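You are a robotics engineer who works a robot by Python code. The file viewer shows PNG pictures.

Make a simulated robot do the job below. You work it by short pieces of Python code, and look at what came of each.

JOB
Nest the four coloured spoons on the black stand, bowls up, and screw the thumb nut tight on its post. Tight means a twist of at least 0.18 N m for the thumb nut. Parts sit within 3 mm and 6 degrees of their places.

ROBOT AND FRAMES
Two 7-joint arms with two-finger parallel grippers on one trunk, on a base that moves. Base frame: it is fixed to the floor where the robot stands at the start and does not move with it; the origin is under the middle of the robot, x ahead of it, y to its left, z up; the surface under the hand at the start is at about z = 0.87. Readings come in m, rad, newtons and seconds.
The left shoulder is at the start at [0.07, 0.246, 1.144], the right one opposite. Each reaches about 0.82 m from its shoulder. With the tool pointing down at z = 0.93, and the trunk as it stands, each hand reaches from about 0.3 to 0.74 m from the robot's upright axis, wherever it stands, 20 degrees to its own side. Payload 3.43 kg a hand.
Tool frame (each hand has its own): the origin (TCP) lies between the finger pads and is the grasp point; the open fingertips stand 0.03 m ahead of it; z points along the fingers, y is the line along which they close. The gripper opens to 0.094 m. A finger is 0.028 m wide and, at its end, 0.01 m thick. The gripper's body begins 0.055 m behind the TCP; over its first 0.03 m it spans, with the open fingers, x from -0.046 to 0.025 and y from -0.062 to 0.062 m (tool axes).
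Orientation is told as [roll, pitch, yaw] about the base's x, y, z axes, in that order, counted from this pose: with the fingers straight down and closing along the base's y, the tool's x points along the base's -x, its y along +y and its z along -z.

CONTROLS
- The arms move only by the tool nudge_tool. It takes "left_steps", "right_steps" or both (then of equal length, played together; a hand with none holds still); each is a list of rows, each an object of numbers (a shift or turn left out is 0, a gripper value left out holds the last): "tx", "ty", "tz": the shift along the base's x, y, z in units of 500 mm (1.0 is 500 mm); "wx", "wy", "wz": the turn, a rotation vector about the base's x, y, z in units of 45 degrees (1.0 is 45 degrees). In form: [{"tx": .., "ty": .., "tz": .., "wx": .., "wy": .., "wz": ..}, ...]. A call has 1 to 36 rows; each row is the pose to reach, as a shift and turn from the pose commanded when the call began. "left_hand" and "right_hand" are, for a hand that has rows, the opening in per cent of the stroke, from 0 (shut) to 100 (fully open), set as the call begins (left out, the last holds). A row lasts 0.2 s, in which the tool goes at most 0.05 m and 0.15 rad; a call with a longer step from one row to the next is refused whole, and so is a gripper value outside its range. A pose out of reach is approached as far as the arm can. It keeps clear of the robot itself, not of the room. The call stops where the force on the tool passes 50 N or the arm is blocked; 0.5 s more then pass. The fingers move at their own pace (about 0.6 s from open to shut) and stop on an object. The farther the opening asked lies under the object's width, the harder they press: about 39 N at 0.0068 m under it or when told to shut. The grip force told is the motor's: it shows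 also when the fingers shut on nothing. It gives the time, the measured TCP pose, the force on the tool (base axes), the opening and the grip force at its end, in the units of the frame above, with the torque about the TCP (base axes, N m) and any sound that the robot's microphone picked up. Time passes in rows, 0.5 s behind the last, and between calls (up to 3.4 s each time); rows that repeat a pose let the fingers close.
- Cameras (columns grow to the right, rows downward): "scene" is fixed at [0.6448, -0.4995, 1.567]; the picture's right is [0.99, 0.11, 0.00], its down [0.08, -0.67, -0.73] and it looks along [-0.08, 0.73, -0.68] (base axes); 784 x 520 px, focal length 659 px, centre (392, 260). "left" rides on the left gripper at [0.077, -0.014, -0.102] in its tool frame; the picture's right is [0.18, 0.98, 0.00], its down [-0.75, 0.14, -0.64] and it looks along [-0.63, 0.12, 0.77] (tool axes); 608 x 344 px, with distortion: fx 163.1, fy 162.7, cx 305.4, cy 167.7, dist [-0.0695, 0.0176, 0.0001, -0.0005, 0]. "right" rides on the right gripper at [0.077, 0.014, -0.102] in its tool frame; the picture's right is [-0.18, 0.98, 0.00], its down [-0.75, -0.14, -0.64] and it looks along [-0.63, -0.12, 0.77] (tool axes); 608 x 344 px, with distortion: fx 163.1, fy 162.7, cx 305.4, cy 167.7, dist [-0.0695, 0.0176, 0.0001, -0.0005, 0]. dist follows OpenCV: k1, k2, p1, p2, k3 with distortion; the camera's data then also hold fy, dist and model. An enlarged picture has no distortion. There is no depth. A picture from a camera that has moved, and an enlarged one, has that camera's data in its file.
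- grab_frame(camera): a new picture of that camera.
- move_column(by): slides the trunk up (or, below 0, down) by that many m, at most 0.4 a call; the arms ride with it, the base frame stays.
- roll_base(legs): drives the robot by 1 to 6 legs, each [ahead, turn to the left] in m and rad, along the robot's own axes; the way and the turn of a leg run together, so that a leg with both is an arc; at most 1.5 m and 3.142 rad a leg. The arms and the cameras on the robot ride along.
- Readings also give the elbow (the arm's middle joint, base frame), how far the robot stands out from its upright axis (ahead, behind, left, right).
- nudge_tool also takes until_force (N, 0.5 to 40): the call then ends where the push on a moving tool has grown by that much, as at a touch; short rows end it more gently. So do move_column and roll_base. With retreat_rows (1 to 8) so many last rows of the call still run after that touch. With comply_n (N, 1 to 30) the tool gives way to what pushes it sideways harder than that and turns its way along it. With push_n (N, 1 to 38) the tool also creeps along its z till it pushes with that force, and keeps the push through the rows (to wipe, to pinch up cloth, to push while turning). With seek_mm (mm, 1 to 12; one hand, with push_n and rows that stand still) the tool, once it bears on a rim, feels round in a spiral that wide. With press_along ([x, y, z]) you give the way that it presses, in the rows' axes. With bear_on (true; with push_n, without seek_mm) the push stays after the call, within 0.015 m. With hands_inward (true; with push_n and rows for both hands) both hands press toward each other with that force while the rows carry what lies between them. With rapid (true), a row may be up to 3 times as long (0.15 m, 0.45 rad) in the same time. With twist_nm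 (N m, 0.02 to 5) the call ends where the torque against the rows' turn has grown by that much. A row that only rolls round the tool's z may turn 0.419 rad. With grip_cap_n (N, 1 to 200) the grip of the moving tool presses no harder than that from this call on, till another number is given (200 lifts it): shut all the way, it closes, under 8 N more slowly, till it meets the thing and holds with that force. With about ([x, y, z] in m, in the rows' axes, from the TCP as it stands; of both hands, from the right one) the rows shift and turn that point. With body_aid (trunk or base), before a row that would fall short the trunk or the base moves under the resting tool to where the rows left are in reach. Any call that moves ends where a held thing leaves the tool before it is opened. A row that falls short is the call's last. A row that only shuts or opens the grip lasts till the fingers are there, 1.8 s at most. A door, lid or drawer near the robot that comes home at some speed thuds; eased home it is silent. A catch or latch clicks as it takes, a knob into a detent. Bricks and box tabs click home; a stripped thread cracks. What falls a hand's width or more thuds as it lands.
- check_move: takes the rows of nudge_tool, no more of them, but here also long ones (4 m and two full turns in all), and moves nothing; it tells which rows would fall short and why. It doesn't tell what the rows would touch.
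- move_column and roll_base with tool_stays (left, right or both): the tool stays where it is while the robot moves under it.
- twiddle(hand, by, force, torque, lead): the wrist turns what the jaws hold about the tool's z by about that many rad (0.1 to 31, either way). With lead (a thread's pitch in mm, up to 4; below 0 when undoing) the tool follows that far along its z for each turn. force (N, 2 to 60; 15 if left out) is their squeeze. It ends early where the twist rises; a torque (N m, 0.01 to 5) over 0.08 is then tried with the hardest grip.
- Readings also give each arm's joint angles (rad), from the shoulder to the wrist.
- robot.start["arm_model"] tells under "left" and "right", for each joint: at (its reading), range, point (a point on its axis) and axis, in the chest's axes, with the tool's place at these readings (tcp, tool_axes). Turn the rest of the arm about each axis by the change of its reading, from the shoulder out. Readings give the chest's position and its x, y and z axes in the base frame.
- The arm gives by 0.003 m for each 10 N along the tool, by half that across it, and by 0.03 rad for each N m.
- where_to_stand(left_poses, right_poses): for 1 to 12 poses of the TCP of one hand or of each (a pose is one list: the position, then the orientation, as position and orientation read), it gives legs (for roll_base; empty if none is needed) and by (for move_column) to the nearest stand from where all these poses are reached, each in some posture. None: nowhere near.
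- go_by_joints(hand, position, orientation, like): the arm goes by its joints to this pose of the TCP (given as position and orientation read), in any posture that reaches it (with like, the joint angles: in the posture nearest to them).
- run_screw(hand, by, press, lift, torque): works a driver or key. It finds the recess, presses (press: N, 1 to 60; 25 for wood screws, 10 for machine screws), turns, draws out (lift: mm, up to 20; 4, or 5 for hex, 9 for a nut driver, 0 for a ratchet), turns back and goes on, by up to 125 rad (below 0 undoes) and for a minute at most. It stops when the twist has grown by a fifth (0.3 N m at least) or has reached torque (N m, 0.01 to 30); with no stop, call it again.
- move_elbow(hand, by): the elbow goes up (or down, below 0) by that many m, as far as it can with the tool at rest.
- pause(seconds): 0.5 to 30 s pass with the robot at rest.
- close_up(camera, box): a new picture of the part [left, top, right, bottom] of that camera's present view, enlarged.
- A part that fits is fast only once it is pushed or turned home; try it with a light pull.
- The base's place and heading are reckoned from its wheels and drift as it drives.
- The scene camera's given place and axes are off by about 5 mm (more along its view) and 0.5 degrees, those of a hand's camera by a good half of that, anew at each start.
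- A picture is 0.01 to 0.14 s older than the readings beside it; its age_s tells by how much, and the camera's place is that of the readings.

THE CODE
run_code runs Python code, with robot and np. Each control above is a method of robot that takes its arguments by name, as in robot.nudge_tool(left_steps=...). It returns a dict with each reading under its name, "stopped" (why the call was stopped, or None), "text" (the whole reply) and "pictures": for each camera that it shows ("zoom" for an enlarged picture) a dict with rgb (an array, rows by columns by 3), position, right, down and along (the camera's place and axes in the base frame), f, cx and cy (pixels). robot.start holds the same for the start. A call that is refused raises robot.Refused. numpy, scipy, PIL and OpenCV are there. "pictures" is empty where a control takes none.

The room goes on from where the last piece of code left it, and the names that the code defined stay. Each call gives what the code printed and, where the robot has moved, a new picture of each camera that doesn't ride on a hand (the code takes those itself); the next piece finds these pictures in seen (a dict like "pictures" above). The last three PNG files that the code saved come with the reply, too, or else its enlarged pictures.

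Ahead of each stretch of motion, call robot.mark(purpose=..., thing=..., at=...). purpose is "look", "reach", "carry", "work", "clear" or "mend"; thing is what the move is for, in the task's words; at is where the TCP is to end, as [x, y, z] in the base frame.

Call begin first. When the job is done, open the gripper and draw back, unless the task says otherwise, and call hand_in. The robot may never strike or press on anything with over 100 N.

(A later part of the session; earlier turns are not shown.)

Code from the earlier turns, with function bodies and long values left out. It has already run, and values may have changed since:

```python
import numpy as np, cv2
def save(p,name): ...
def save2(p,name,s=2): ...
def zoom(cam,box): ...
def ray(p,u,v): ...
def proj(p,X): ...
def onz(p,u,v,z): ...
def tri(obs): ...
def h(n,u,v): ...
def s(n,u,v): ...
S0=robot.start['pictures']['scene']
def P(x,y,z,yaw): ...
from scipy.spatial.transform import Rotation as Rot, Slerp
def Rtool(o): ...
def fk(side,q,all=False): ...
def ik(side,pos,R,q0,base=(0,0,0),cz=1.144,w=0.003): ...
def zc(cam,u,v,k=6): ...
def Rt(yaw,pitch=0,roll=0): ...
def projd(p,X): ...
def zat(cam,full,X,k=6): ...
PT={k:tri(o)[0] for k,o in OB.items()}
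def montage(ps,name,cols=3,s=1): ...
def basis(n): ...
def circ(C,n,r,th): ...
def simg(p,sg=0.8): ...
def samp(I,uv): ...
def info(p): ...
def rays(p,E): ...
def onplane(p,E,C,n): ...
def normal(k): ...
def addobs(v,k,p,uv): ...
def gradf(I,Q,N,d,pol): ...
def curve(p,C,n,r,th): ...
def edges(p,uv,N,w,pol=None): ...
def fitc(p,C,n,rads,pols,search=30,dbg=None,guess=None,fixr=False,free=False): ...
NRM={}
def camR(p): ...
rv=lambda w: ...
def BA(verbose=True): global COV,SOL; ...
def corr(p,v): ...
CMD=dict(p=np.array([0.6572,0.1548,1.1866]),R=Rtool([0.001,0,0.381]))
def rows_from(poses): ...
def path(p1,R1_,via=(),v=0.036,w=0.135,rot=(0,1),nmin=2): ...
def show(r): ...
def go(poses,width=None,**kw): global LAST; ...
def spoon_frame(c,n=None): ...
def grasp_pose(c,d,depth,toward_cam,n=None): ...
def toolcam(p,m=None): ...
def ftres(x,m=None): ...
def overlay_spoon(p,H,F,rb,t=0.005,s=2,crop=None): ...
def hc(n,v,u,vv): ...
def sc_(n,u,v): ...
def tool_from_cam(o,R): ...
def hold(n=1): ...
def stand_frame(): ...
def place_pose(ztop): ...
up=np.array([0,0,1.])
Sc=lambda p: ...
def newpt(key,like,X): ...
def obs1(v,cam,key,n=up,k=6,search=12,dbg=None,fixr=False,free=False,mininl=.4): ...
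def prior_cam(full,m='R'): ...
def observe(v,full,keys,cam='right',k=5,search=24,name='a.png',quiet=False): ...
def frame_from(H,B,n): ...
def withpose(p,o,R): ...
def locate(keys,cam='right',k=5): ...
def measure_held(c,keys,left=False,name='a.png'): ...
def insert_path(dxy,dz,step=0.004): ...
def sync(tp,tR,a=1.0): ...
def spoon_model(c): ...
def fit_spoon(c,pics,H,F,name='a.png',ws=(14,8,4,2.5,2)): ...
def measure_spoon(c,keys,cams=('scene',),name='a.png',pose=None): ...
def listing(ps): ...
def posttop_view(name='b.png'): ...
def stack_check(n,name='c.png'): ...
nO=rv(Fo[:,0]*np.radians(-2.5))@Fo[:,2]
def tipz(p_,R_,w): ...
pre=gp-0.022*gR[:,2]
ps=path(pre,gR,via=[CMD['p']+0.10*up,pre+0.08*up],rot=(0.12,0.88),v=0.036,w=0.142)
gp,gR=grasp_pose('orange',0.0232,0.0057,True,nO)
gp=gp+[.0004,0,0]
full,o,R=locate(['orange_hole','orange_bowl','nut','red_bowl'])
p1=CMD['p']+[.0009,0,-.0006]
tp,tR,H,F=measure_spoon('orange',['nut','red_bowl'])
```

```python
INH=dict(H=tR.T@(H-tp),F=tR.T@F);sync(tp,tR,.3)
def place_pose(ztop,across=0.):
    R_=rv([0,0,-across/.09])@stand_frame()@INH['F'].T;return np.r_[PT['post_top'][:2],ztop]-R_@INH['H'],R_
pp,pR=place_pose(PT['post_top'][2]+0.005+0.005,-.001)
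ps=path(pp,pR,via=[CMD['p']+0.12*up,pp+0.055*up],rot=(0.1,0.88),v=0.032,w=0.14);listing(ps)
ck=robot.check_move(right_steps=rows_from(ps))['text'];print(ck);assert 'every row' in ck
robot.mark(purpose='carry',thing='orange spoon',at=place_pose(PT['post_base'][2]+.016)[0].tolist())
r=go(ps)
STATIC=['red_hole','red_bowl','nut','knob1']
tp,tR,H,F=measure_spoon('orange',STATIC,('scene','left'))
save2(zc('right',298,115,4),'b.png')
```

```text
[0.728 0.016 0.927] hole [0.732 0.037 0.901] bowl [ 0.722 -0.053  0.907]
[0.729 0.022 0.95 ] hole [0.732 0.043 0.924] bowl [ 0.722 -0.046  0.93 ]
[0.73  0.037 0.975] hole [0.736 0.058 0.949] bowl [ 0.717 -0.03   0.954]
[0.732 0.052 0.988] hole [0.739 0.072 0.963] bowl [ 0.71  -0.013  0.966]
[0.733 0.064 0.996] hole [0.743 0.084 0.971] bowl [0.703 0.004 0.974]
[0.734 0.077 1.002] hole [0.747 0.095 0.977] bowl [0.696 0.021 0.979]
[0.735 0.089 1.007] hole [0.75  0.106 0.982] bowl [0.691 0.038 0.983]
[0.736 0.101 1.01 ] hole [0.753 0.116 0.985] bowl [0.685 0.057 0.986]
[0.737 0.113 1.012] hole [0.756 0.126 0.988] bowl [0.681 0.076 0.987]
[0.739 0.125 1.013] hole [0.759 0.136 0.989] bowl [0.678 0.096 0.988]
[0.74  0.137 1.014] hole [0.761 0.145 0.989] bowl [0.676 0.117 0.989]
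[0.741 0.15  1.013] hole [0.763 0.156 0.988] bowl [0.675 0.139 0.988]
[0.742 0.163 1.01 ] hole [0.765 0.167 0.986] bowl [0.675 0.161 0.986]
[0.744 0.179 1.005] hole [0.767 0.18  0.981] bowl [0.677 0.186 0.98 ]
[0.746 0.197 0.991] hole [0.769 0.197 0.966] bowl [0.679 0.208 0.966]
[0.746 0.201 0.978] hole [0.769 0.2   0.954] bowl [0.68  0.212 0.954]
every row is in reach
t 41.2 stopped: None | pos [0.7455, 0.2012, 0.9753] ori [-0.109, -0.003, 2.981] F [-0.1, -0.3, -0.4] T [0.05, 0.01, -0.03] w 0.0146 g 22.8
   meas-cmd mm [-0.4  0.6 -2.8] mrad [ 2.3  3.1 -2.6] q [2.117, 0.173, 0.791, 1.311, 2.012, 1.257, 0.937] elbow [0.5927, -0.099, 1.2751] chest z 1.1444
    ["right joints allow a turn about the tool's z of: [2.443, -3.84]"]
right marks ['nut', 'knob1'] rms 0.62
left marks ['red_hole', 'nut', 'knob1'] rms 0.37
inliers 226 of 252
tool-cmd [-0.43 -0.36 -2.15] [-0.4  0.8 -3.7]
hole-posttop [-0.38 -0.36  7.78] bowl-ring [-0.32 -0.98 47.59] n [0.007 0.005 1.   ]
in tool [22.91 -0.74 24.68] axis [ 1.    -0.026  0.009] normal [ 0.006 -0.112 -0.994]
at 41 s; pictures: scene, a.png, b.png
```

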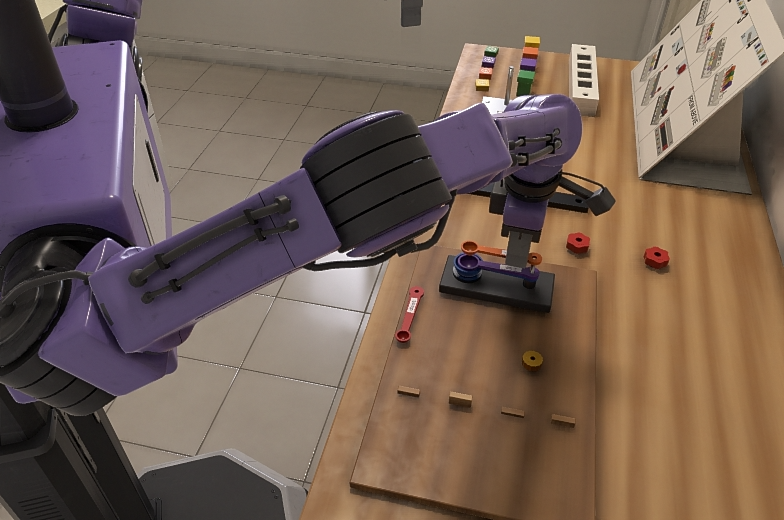

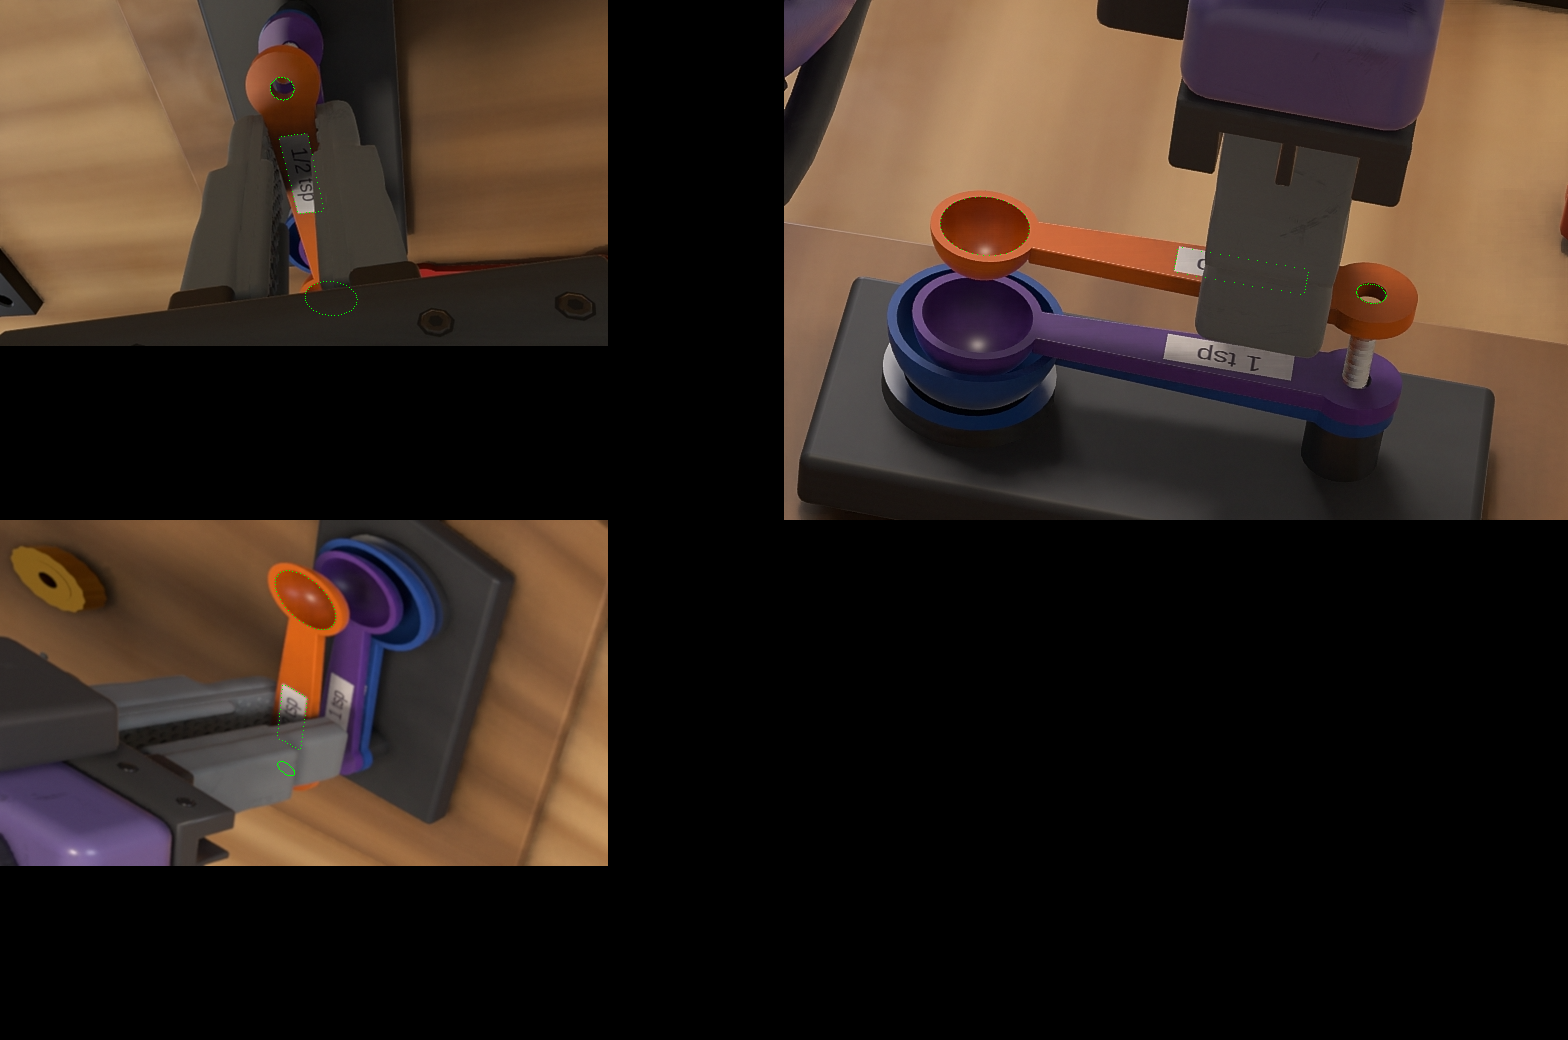

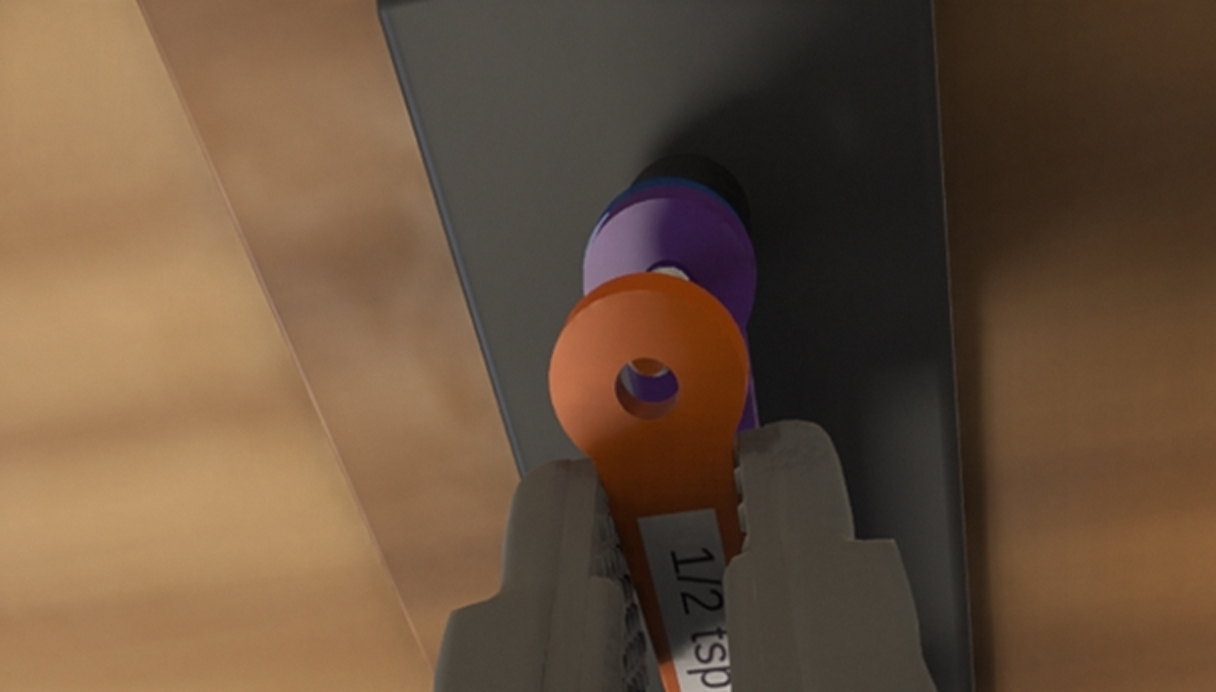

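```python
INH=dict(H=tR.T@(H-tp),F=tR.T@F);sync(tp,tR,1)
r=go(insert_path([.0001,.00025],H[2]-(PT['post_base'][2]+0.0164)),until_force=6)
tp,tR,H,F=measure_spoon('orange',STATIC,('scene','left'))
print('above collar',H[2]-PT['post_base'][2])
save(zat('scene',Sc(S0),PT['post_base']-[.045,0,0]),'b.png')
```

```text
t 43.0 stopped: None | pos [0.7452, 0.2011, 0.9559] ori [-0.109, -0.003, 2.982] F [0.0, -0.6, 1.2] T [0.0, -0.01, -0.03] w 0.0146 g 23.4
   meas-cmd mm [-0.4  0.6  0.8] mrad [2.8 2.3 2.1] q [2.082, 0.171, 0.785, 1.316, 2.002, 1.215, 0.96] elbow [0.5961, -0.0956, 1.267] chest z 1.1444
    ["right joints allow a turn about the tool's z of: [2.269, -4.014]"]
right marks ['red_hole', 'nut', 'knob1'] rms 10.02
left marks ['red_hole', 'nut', 'knob1'] rms 0.3
inliers 158 of 202
tool-cmd [-1.3   2.09 -1.24] [-18.4 -29.7   1.5]
hole-posttop [ -0.13   1.54 -12.16] bowl-ring [-0.35 -1.35 27.69] n [ 0.007 -0.001  1.   ]
in tool [23.68 -0.96 23.35] axis [ 0.998 -0.046  0.043] normal [ 0.038 -0.093 -0.995]
above collar 0.017240482861795692
at 43 s; pictures: scene, a.png, b.png
```

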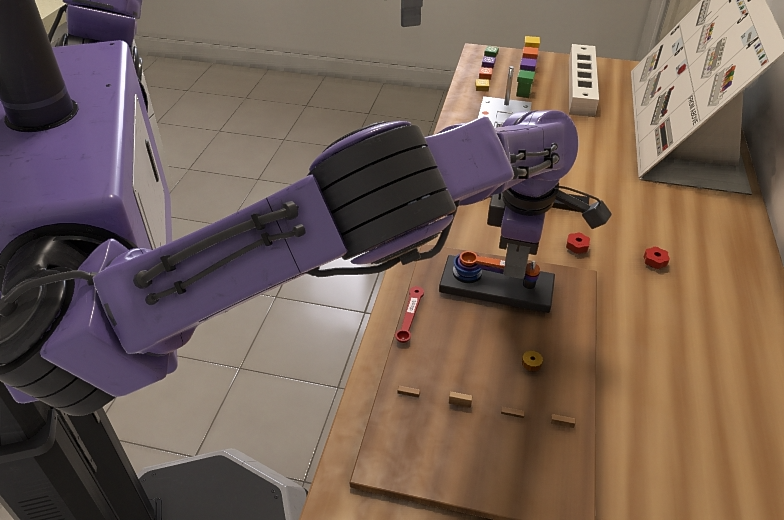

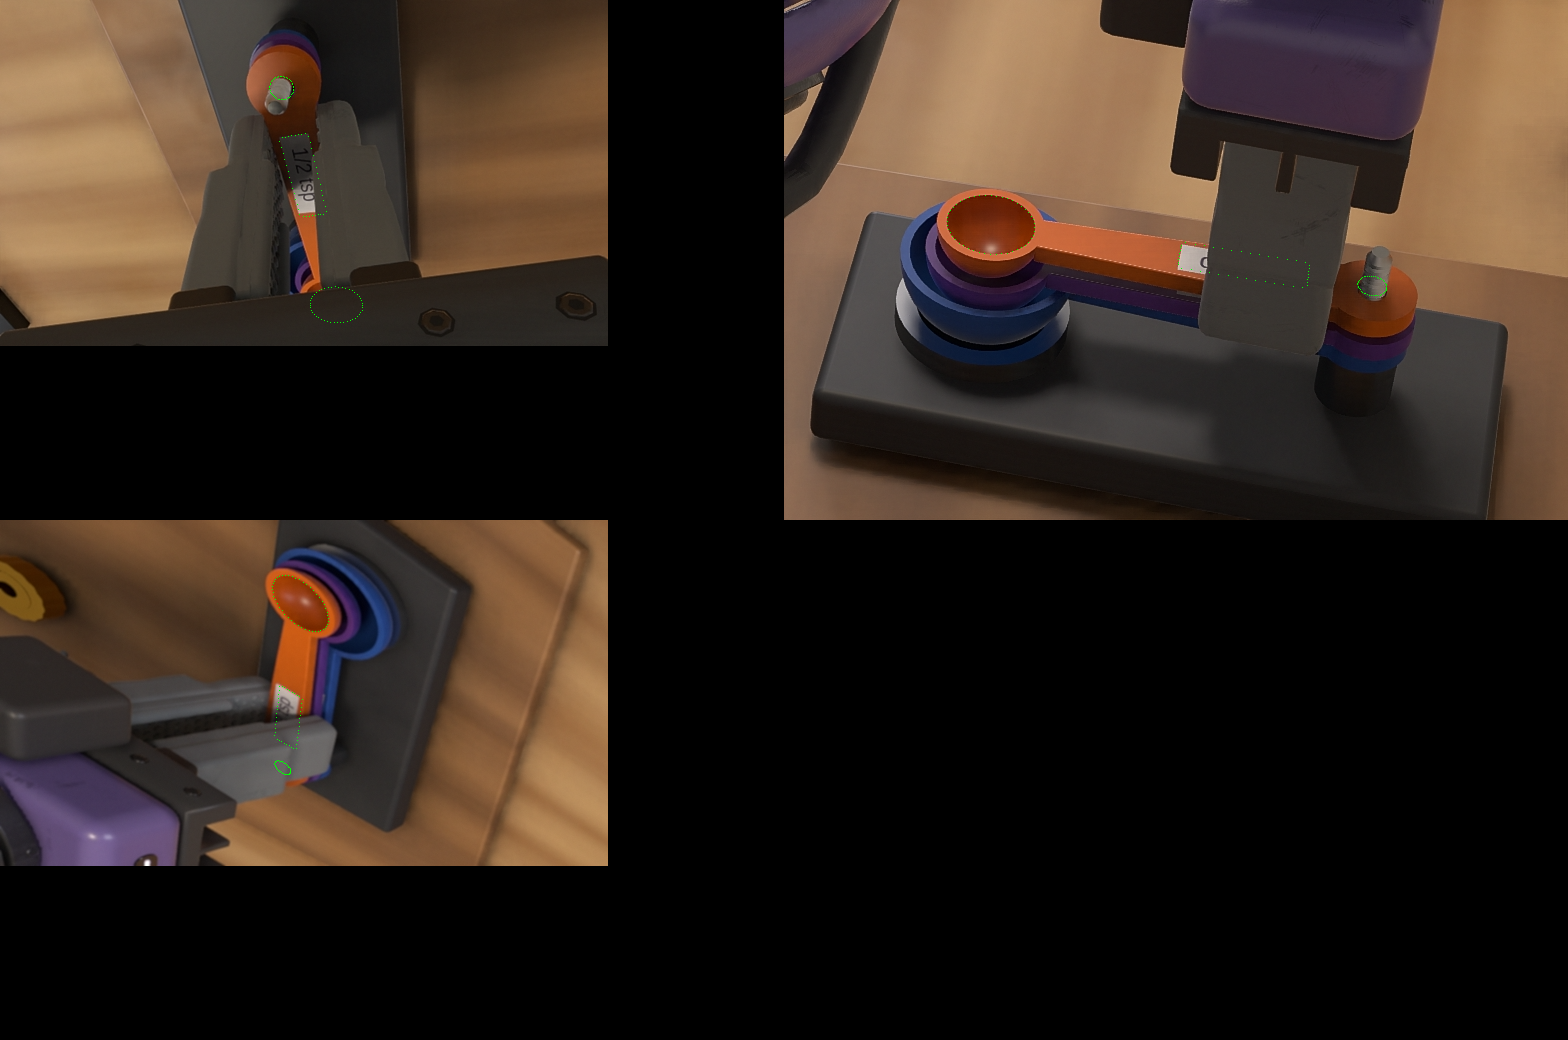

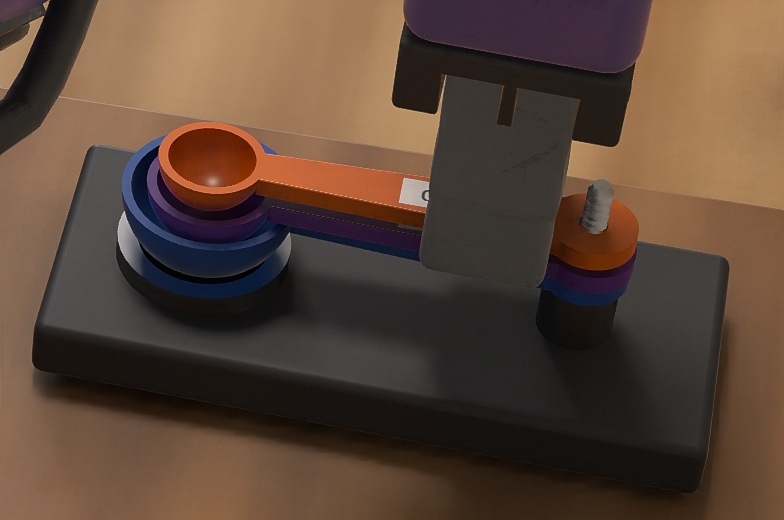

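```python
robot.mark(purpose='clear',thing='orange spoon',at=CMD['p'].tolist())
r=go(hold(1),width=0.027)
save(zat('scene',Sc(S0),PT['post_base']-[.045,0,0]),'b.png');off=stack_check(3)
assert abs(off['orange'][1])<.003
NRM['red']=np.array([.004,.054,1])
gp,gR=grasp_pose('red',0.033,0.0051,True,NRM['red']);print(tipz(gp,gR,.027))
pre=gp-0.024*gR[:,2]
ps=path(pre,gR,via=[CMD['p']+0.085*up,pre+0.085*up],rot=(0.1,0.9),v=0.034,w=0.142)
for p_,R_ in ps: print(np.round(p_,3))
print(robot.check_move(right_steps=rows_from(ps))['text'])
```

```text
t 43.5 stopped: None | pos [0.745, 0.2013, 0.9536] ori [-0.107, 0.0, 2.983] F [-0.2, 0.8, 0.1] T [0.0, -0.03, 0.01] w 0.0265 g 0.0
   meas-cmd mm [-0.6  0.8 -1.5] mrad [ 0.3 -0.4  3.1] q [2.08, 0.169, 0.784, 1.314, 2.0, 1.215, 0.962] elbow [0.593, -0.0982, 1.2648] chest z 1.1444
    ['right_mean force: [-0.03, 0.29, 0.63]', "right joints allow a turn about the tool's z of: [2.269, -4.014]"]
blue bowl off (along, across) mm [-0.16 -1.82] 0.5
purple bowl off (along, across) mm [-3.51 -2.63] 0.31
orange bowl off (along, across) mm [-0.22 -8.06] 0.93
Traceback (most recent call last):
  File "code41", line 5, in <module>
    assert abs(off['orange'][1])<.003
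           ^^^^^^^^^^^^^^^^^^^^^^^^^^
AssertionError
at 44 s; pictures: scene, b.png, c.png
```

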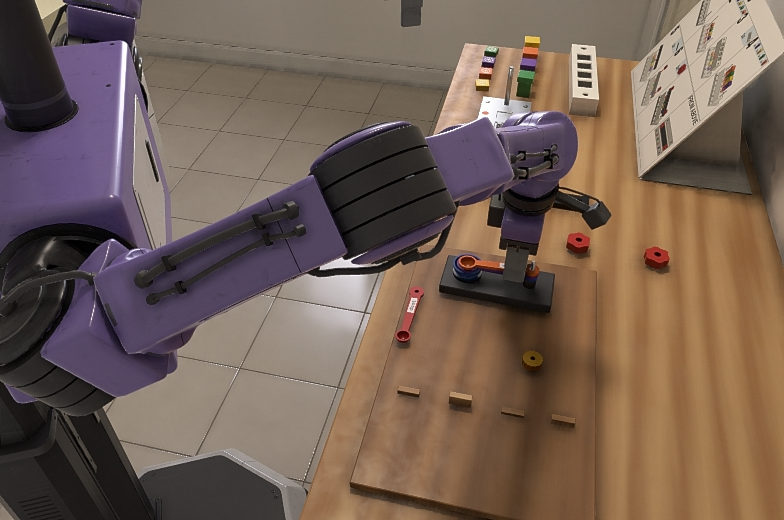

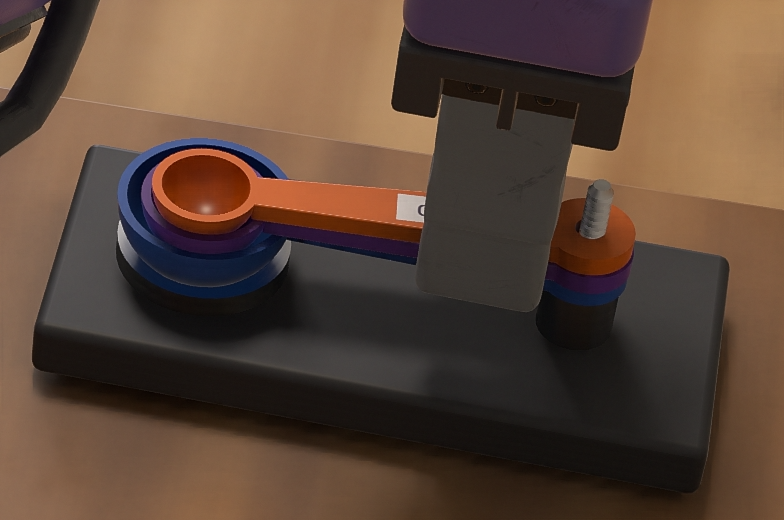

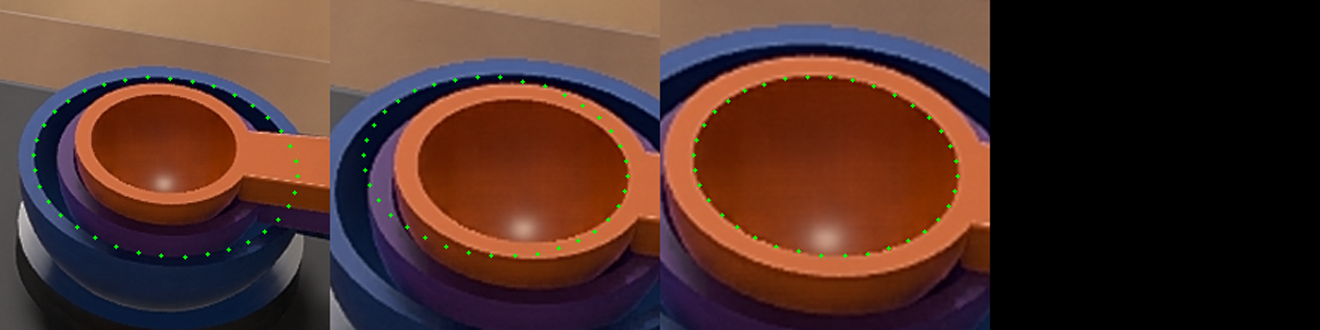

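```python
NRM['red']=np.array([.004,.054,1])
gp,gR=grasp_pose('red',0.050,0.0052,True,NRM['red']);print(tipz(gp,gR,.027))
pre=gp-0.024*gR[:,2]
ps=path(pre,gR,via=[CMD['p']+0.09*up+[0,-.004,0],pre+0.085*up],rot=(0.12,0.9),v=0.034,w=0.142)
for p_,R_ in ps: print(np.round(p_,3))
ck=robot.check_move(right_steps=rows_from(ps))['text'];print(ck);assert 'every row' in ck
robot.mark(purpose='reach',thing='red spoon',at=gp.tolist())
r=go(ps)
save(zat('scene',Sc(S0),PT['post_base']-[.045,0,0]),'a.png')
full,o,R=locate(['red_hole','red_bowl','nut']);tp,tR=tool_from_cam(o,R)
print((tp-CMD['p'])*1e3,Rot.from_matrix(tR@CMD['R'].T).as_rotvec()*1e3,'hole in tool',tR.T@(PT['red_hole']-tp)*1e3,'bowl',tR.T@(PT['red_bowl']-tp)*1e3)
save2(full,'b.png')
```

```text
[0.0023 0.0024 0.0023 0.0023 0.0038 0.0039 0.0038 0.0038]
[0.744 0.199 0.97 ]
[0.733 0.193 0.994]
[0.719 0.186 1.005]
[0.708 0.181 1.01 ]
[0.697 0.176 1.012]
[0.687 0.171 1.013]
[0.678 0.167 1.012]
[0.668 0.162 1.011]
[0.658 0.158 1.008]
[0.649 0.153 1.004]
[0.638 0.149 0.999]
[0.628 0.144 0.991]
[0.615 0.138 0.977]
[0.605 0.133 0.952]
[0.603 0.133 0.937]
every row is in reach
t 47.1 stopped: None | pos [0.6042, 0.1302, 0.939] ori [0.004, -0.052, -1.687] F [-1.0, -0.3, -0.2] T [0.0, 0.02, -0.02] w 0.0265 g 0.1
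   meas-cmd mm [ 1.1 -2.4  1.6] mrad [ 1.2 -1.7  2.4] q [2.234, 0.326, 0.848, 1.929, 1.763, 1.216, -0.204] elbow [0.5844, -0.1468, 1.3029] chest z 1.1439
    ["right joints allow a turn about the tool's z of: [3.665, -2.793]"]
right marks ['red_hole', 'red_bowl', 'nut'] rms 0.53
[ 1.51731203 -1.40365522  1.38403566] [ 1.28181666 -1.65460302  1.48499414] hole in tool [51.21504563 -1.68274848 50.18601978] bowl [-38.87318805  -1.80874482  50.05332299]
at 47 s; pictures: scene, a.png, b.png
```

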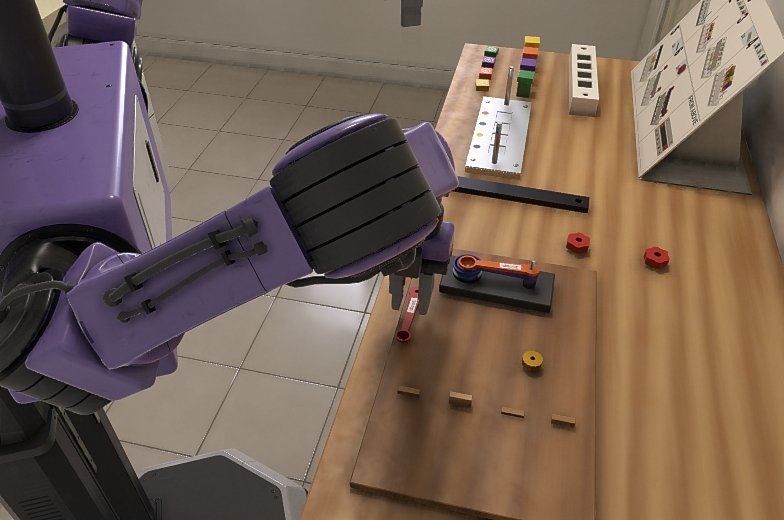

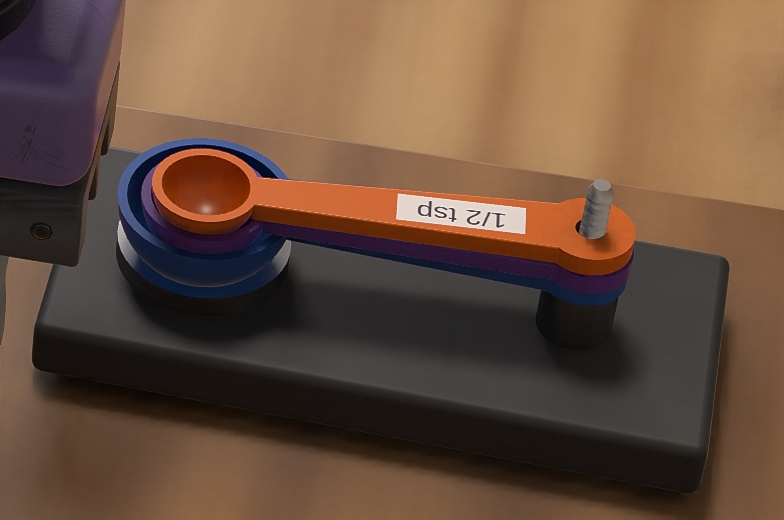

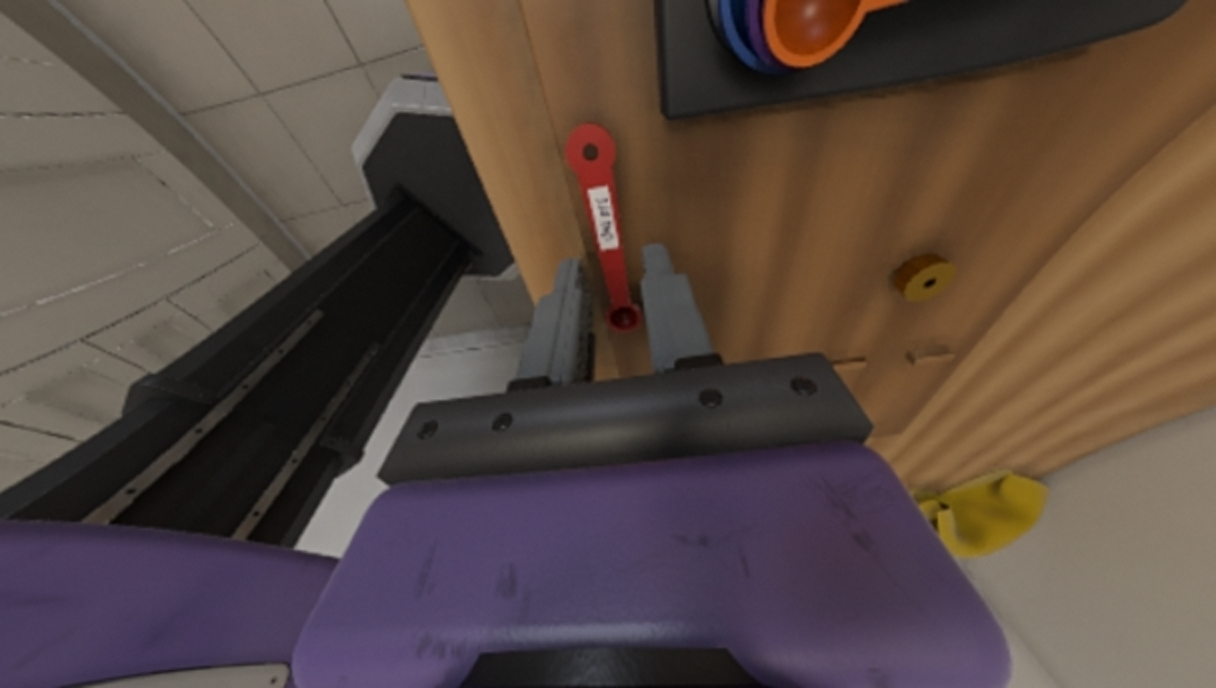

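```python
sync(tp,tR,.65)
r=go(path(gp,gR,via=[gp-0.012*gR[:,2]],v=0.016))
full,o,R=locate(['red_hole','red_bowl','nut']);tp,tR=tool_from_cam(o,R)
hh=tR.T@(PT['red_hole']-tp)
print((tp-CMD['p'])*1e3,'hole in tool',hh*1e3,'bowl',tR.T@(PT['red_bowl']-tp)*1e3,tipz(tp,tR,.027))
assert abs(hh[1])<.002 and .0235<hh[2]<.0258
INH=dict(H=hh*[1,0,1],F=tR.T@spoon_frame('red',NRM['red']));sync(tp,tR,.6)
r=go(hold(1),width=0,grip_cap_n=28)
tp,tR,H,F=measure_spoon('red',['nut'])
```

```text
t 48.3 stopped: None | pos [0.6044, 0.1326, 0.913] ori [0.003, -0.053, -1.689] F [-0.6, -0.2, 0.7] T [-0.02, 0.0, 0.0] w 0.0265 g 0.1
   meas-cmd mm [ 1.4  1.2 -0.4] mrad [ 0.3 -0.6  0.4] q [2.18, 0.3, 0.829, 1.92, 1.731, 1.162, -0.152] elbow [0.5908, -0.1363, 1.2875] chest z 1.1439
    ["right joints allow a turn about the tool's z of: [3.665, -2.793]"]
right marks ['red_hole', 'red_bowl', 'nut'] rms 0.44
[-0.42661898  1.42175202 -0.64025093] hole in tool [48.51978109  0.55146919 24.40876187] bowl [-41.56804743   0.60313277  24.0865581 ] [0.0018 0.0018 0.0017 0.0017 0.0031 0.0032 0.0031 0.0031]
t 49.4 stopped: None | pos [0.6041, 0.1329, 0.9132] ori [0.003, -0.053, -1.689] F [0.4, 0.4, 0.0] T [-0.01, 0.04, 0.0] w 0.0126 g 23.3
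   meas-cmd mm [1.3 0.7 0.1] mrad [-1.8 -0.   0.7] q [2.18, 0.3, 0.831, 1.92, 1.731, 1.164, -0.152] elbow [0.5908, -0.1363, 1.2875] chest z 1.1439
    ['right_mean force: [-0.11, -0.35, 0.28]', "right joints allow a turn about the tool's z of: [3.665, -2.793]"]
right marks ['nut'] rms 0.32
inliers 117 of 180
tool-cmd [-0.72  1.11  0.09] [ 1.2 -0.6 -0.1]
hole-posttop [-161.52  -20.15  -56.22] bowl-ring [ -81.75 -122.4   -12.94] n [0.106 0.033 0.994]
in tool [48.3  -0.28 23.29] axis [ 1.    -0.013 -0.005] normal [-0.004  0.104 -0.995]
at 49 s; pictures: scene, a.png
```

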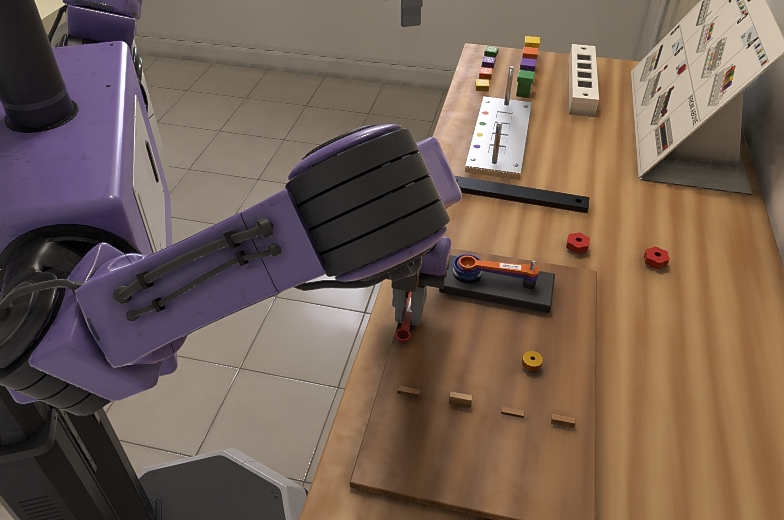

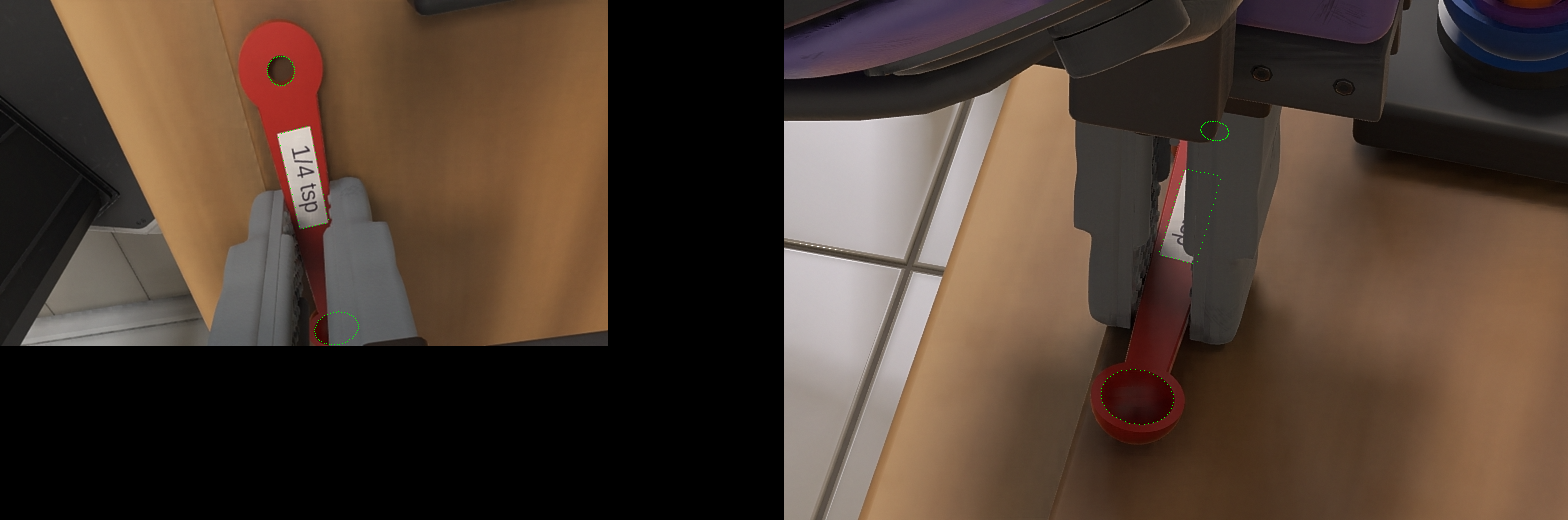

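```python
INH=dict(H=tR.T@(H-tp),F=tR.T@F);sync(tp,tR,.3)
pp,pR=place_pose(PT['post_top'][2]+0.005+0.005,-.007)
ps=path(pp,pR,via=[CMD['p']+0.115*up,pp+0.055*up],rot=(0.1,0.9),v=0.032,w=0.14);listing(ps)
ck=robot.check_move(right_steps=rows_from(ps))['text'];print(ck);assert 'every row' in ck
robot.mark(purpose='carry',thing='red spoon',at=place_pose(PT['post_base'][2]+.022,-.007)[0].tolist())
r=go(ps)
STATIC=['nut','knob1']
tp,tR,H,F=measure_spoon('red',STATIC,('scene','left'))
posttop_view()
```

```text
[0.603 0.133 0.927] hole [0.609 0.18  0.901] bowl [0.599 0.09  0.905]
[0.608 0.136 0.951] hole [0.613 0.182 0.925] bowl [0.603 0.093 0.929]
[0.619 0.143 0.976] hole [0.629 0.188 0.95 ] bowl [0.61  0.1   0.954]
[0.628 0.149 0.988] hole [0.645 0.192 0.962] bowl [0.615 0.108 0.967]
[0.637 0.154 0.996] hole [0.66  0.195 0.97 ] bowl [0.618 0.116 0.975]
[0.646 0.159 1.002] hole [0.674 0.197 0.976] bowl [0.622 0.124 0.981]
[0.654 0.165 1.006] hole [0.688 0.198 0.98 ] bowl [0.626 0.132 0.985]
[0.663 0.17  1.009] hole [0.7   0.198 0.984] bowl [0.631 0.141 0.987]
[0.671 0.175 1.011] hole [0.712 0.198 0.986] bowl [0.636 0.151 0.989]
[0.679 0.18  1.011] hole [0.723 0.197 0.986] bowl [0.641 0.161 0.989]
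[0.688 0.185 1.011] hole [0.734 0.197 0.986] bowl [0.648 0.171 0.988]
[0.697 0.191 1.009] hole [0.745 0.196 0.985] bowl [0.656 0.182 0.986]
[0.707 0.197 1.004] hole [0.755 0.196 0.98 ] bowl [0.665 0.194 0.981]
[0.718 0.204 0.99 ] hole [0.766 0.199 0.967] bowl [0.677 0.204 0.967]
[0.721 0.206 0.977] hole [0.769 0.2   0.954] bowl [0.679 0.206 0.954]
every row is in reach
t 52.9 stopped: None | pos [0.7214, 0.2061, 0.9764] ori [0.102, -0.005, 3.07] F [-0.4, 0.5, -1.3] T [0.01, 0.02, 0.03] w 0.0126 g 23.3
   meas-cmd mm [ 0.3  0.  -0.7] mrad [2.5 0.9 5.5] q [2.117, 0.014, 0.75, 1.208, 1.979, 1.499, 0.791] elbow [0.5755, -0.0515, 1.2793] chest z 1.1447
    ["right joints allow a turn about the tool's z of: [2.443, -3.84]"]
right marks ['nut', 'knob1'] rms 0.39
left marks ['nut', 'knob1'] rms 0.32
inliers 232 of 275
tool-cmd [ 0.24 -0.74 -0.75] [1.4 0.9 3.6]
hole-posttop [ 0.16 -0.44  8.85] bowl-ring [-0.43 -7.74 49.09] n [0.012 0.01  1.   ]
in tool [48.22 -0.41 23.63] axis [ 1.    -0.013  0.005] normal [ 0.006  0.092 -0.996]
at 53 s; pictures: scene, a.png, b.png
```

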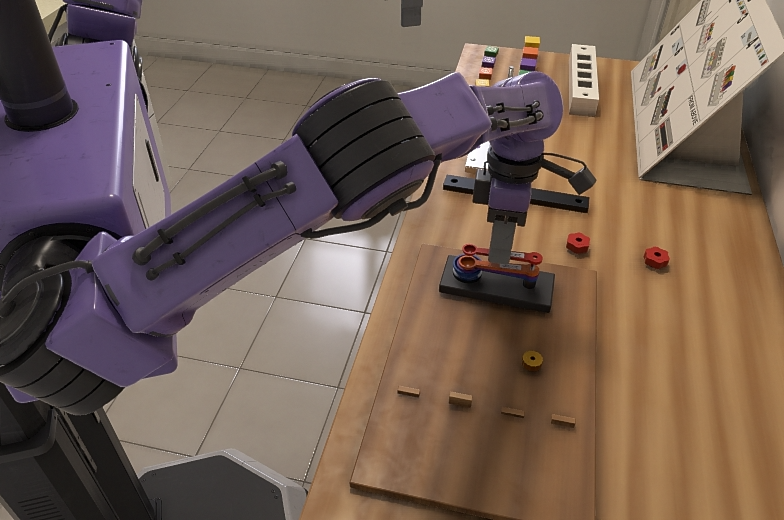

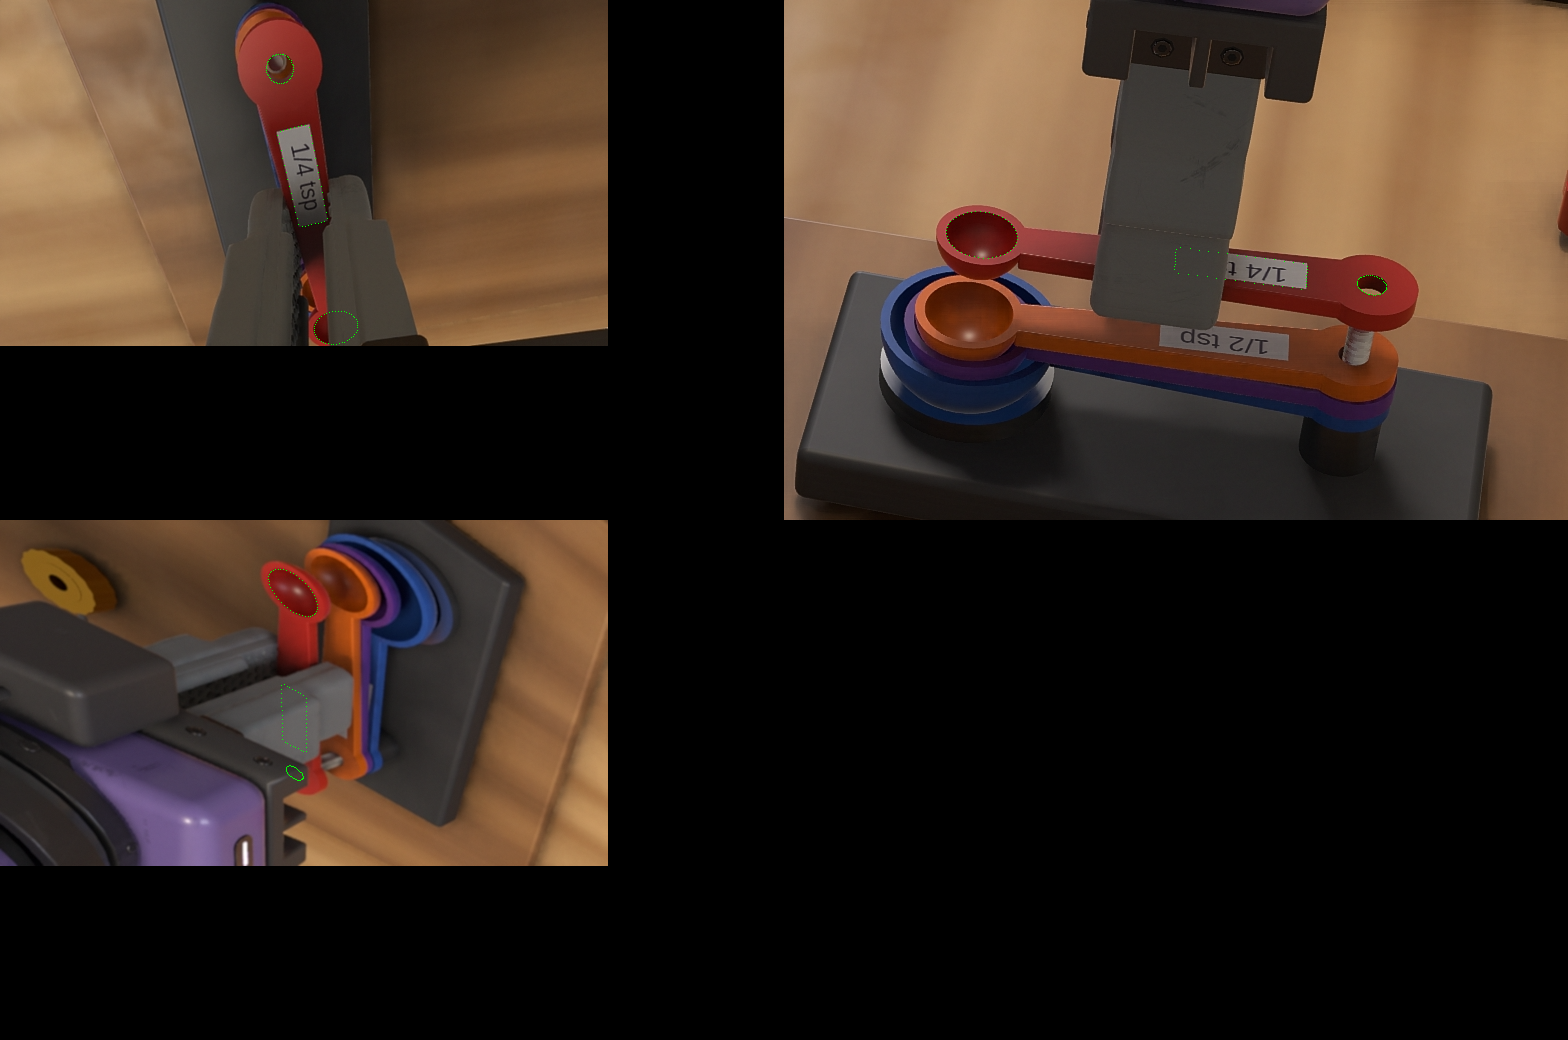

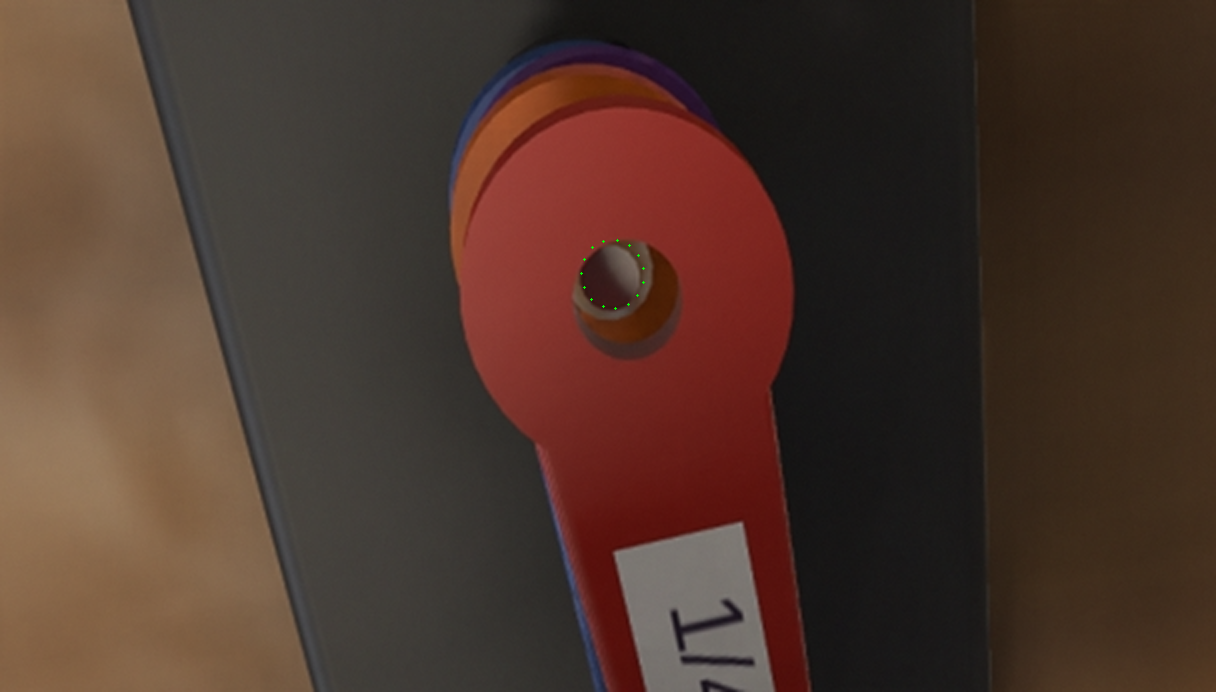

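```python
INH=dict(H=tR.T@(H-tp),F=tR.T@F);sync(tp,tR,1)
r=go(insert_path([-.0002,.0005],H[2]-(PT['post_base'][2]+0.022)),until_force=6)
tp,tR,H,F=measure_spoon('red',STATIC,('scene','left'))
print('above collar',H[2]-PT['post_base'][2])
save(zat('scene',Sc(S0),PT['post_base']-[.045,0,0]),'b.png')
```

```text
t 54.4 stopped: None | pos [0.7214, 0.2065, 0.9618] ori [0.102, -0.005, 3.07] F [1.0, -0.4, 1.9] T [-0.04, 0.01, -0.03] w 0.0126 g 23.8
   meas-cmd mm [0.3 0.6 1.7] mrad [ 1.1 -0.   1.9] q [2.089, 0.009, 0.749, 1.208, 1.974, 1.468, 0.812] elbow [0.5772, -0.052, 1.2686] chest z 1.1447
    ["right joints allow a turn about the tool's z of: [2.443, -3.84]"]
right marks ['nut'] rms 0.2
left marks ['nut', 'knob1'] rms 0.33
inliers 194 of 253
tool-cmd [-0.57  1.    1.43] [ 2.  -1.   2.1]
hole-posttop [-0.58  1.11 -6.05] bowl-ring [-1.18 -6.34 33.8 ] n [0.007 0.002 1.   ]
in tool [48.22 -0.32 23.76] axis [ 1.    -0.013  0.001] normal [ 0.003  0.098 -0.995]
above collar 0.023349718063763736
at 54 s; pictures: scene, a.png, b.png
```

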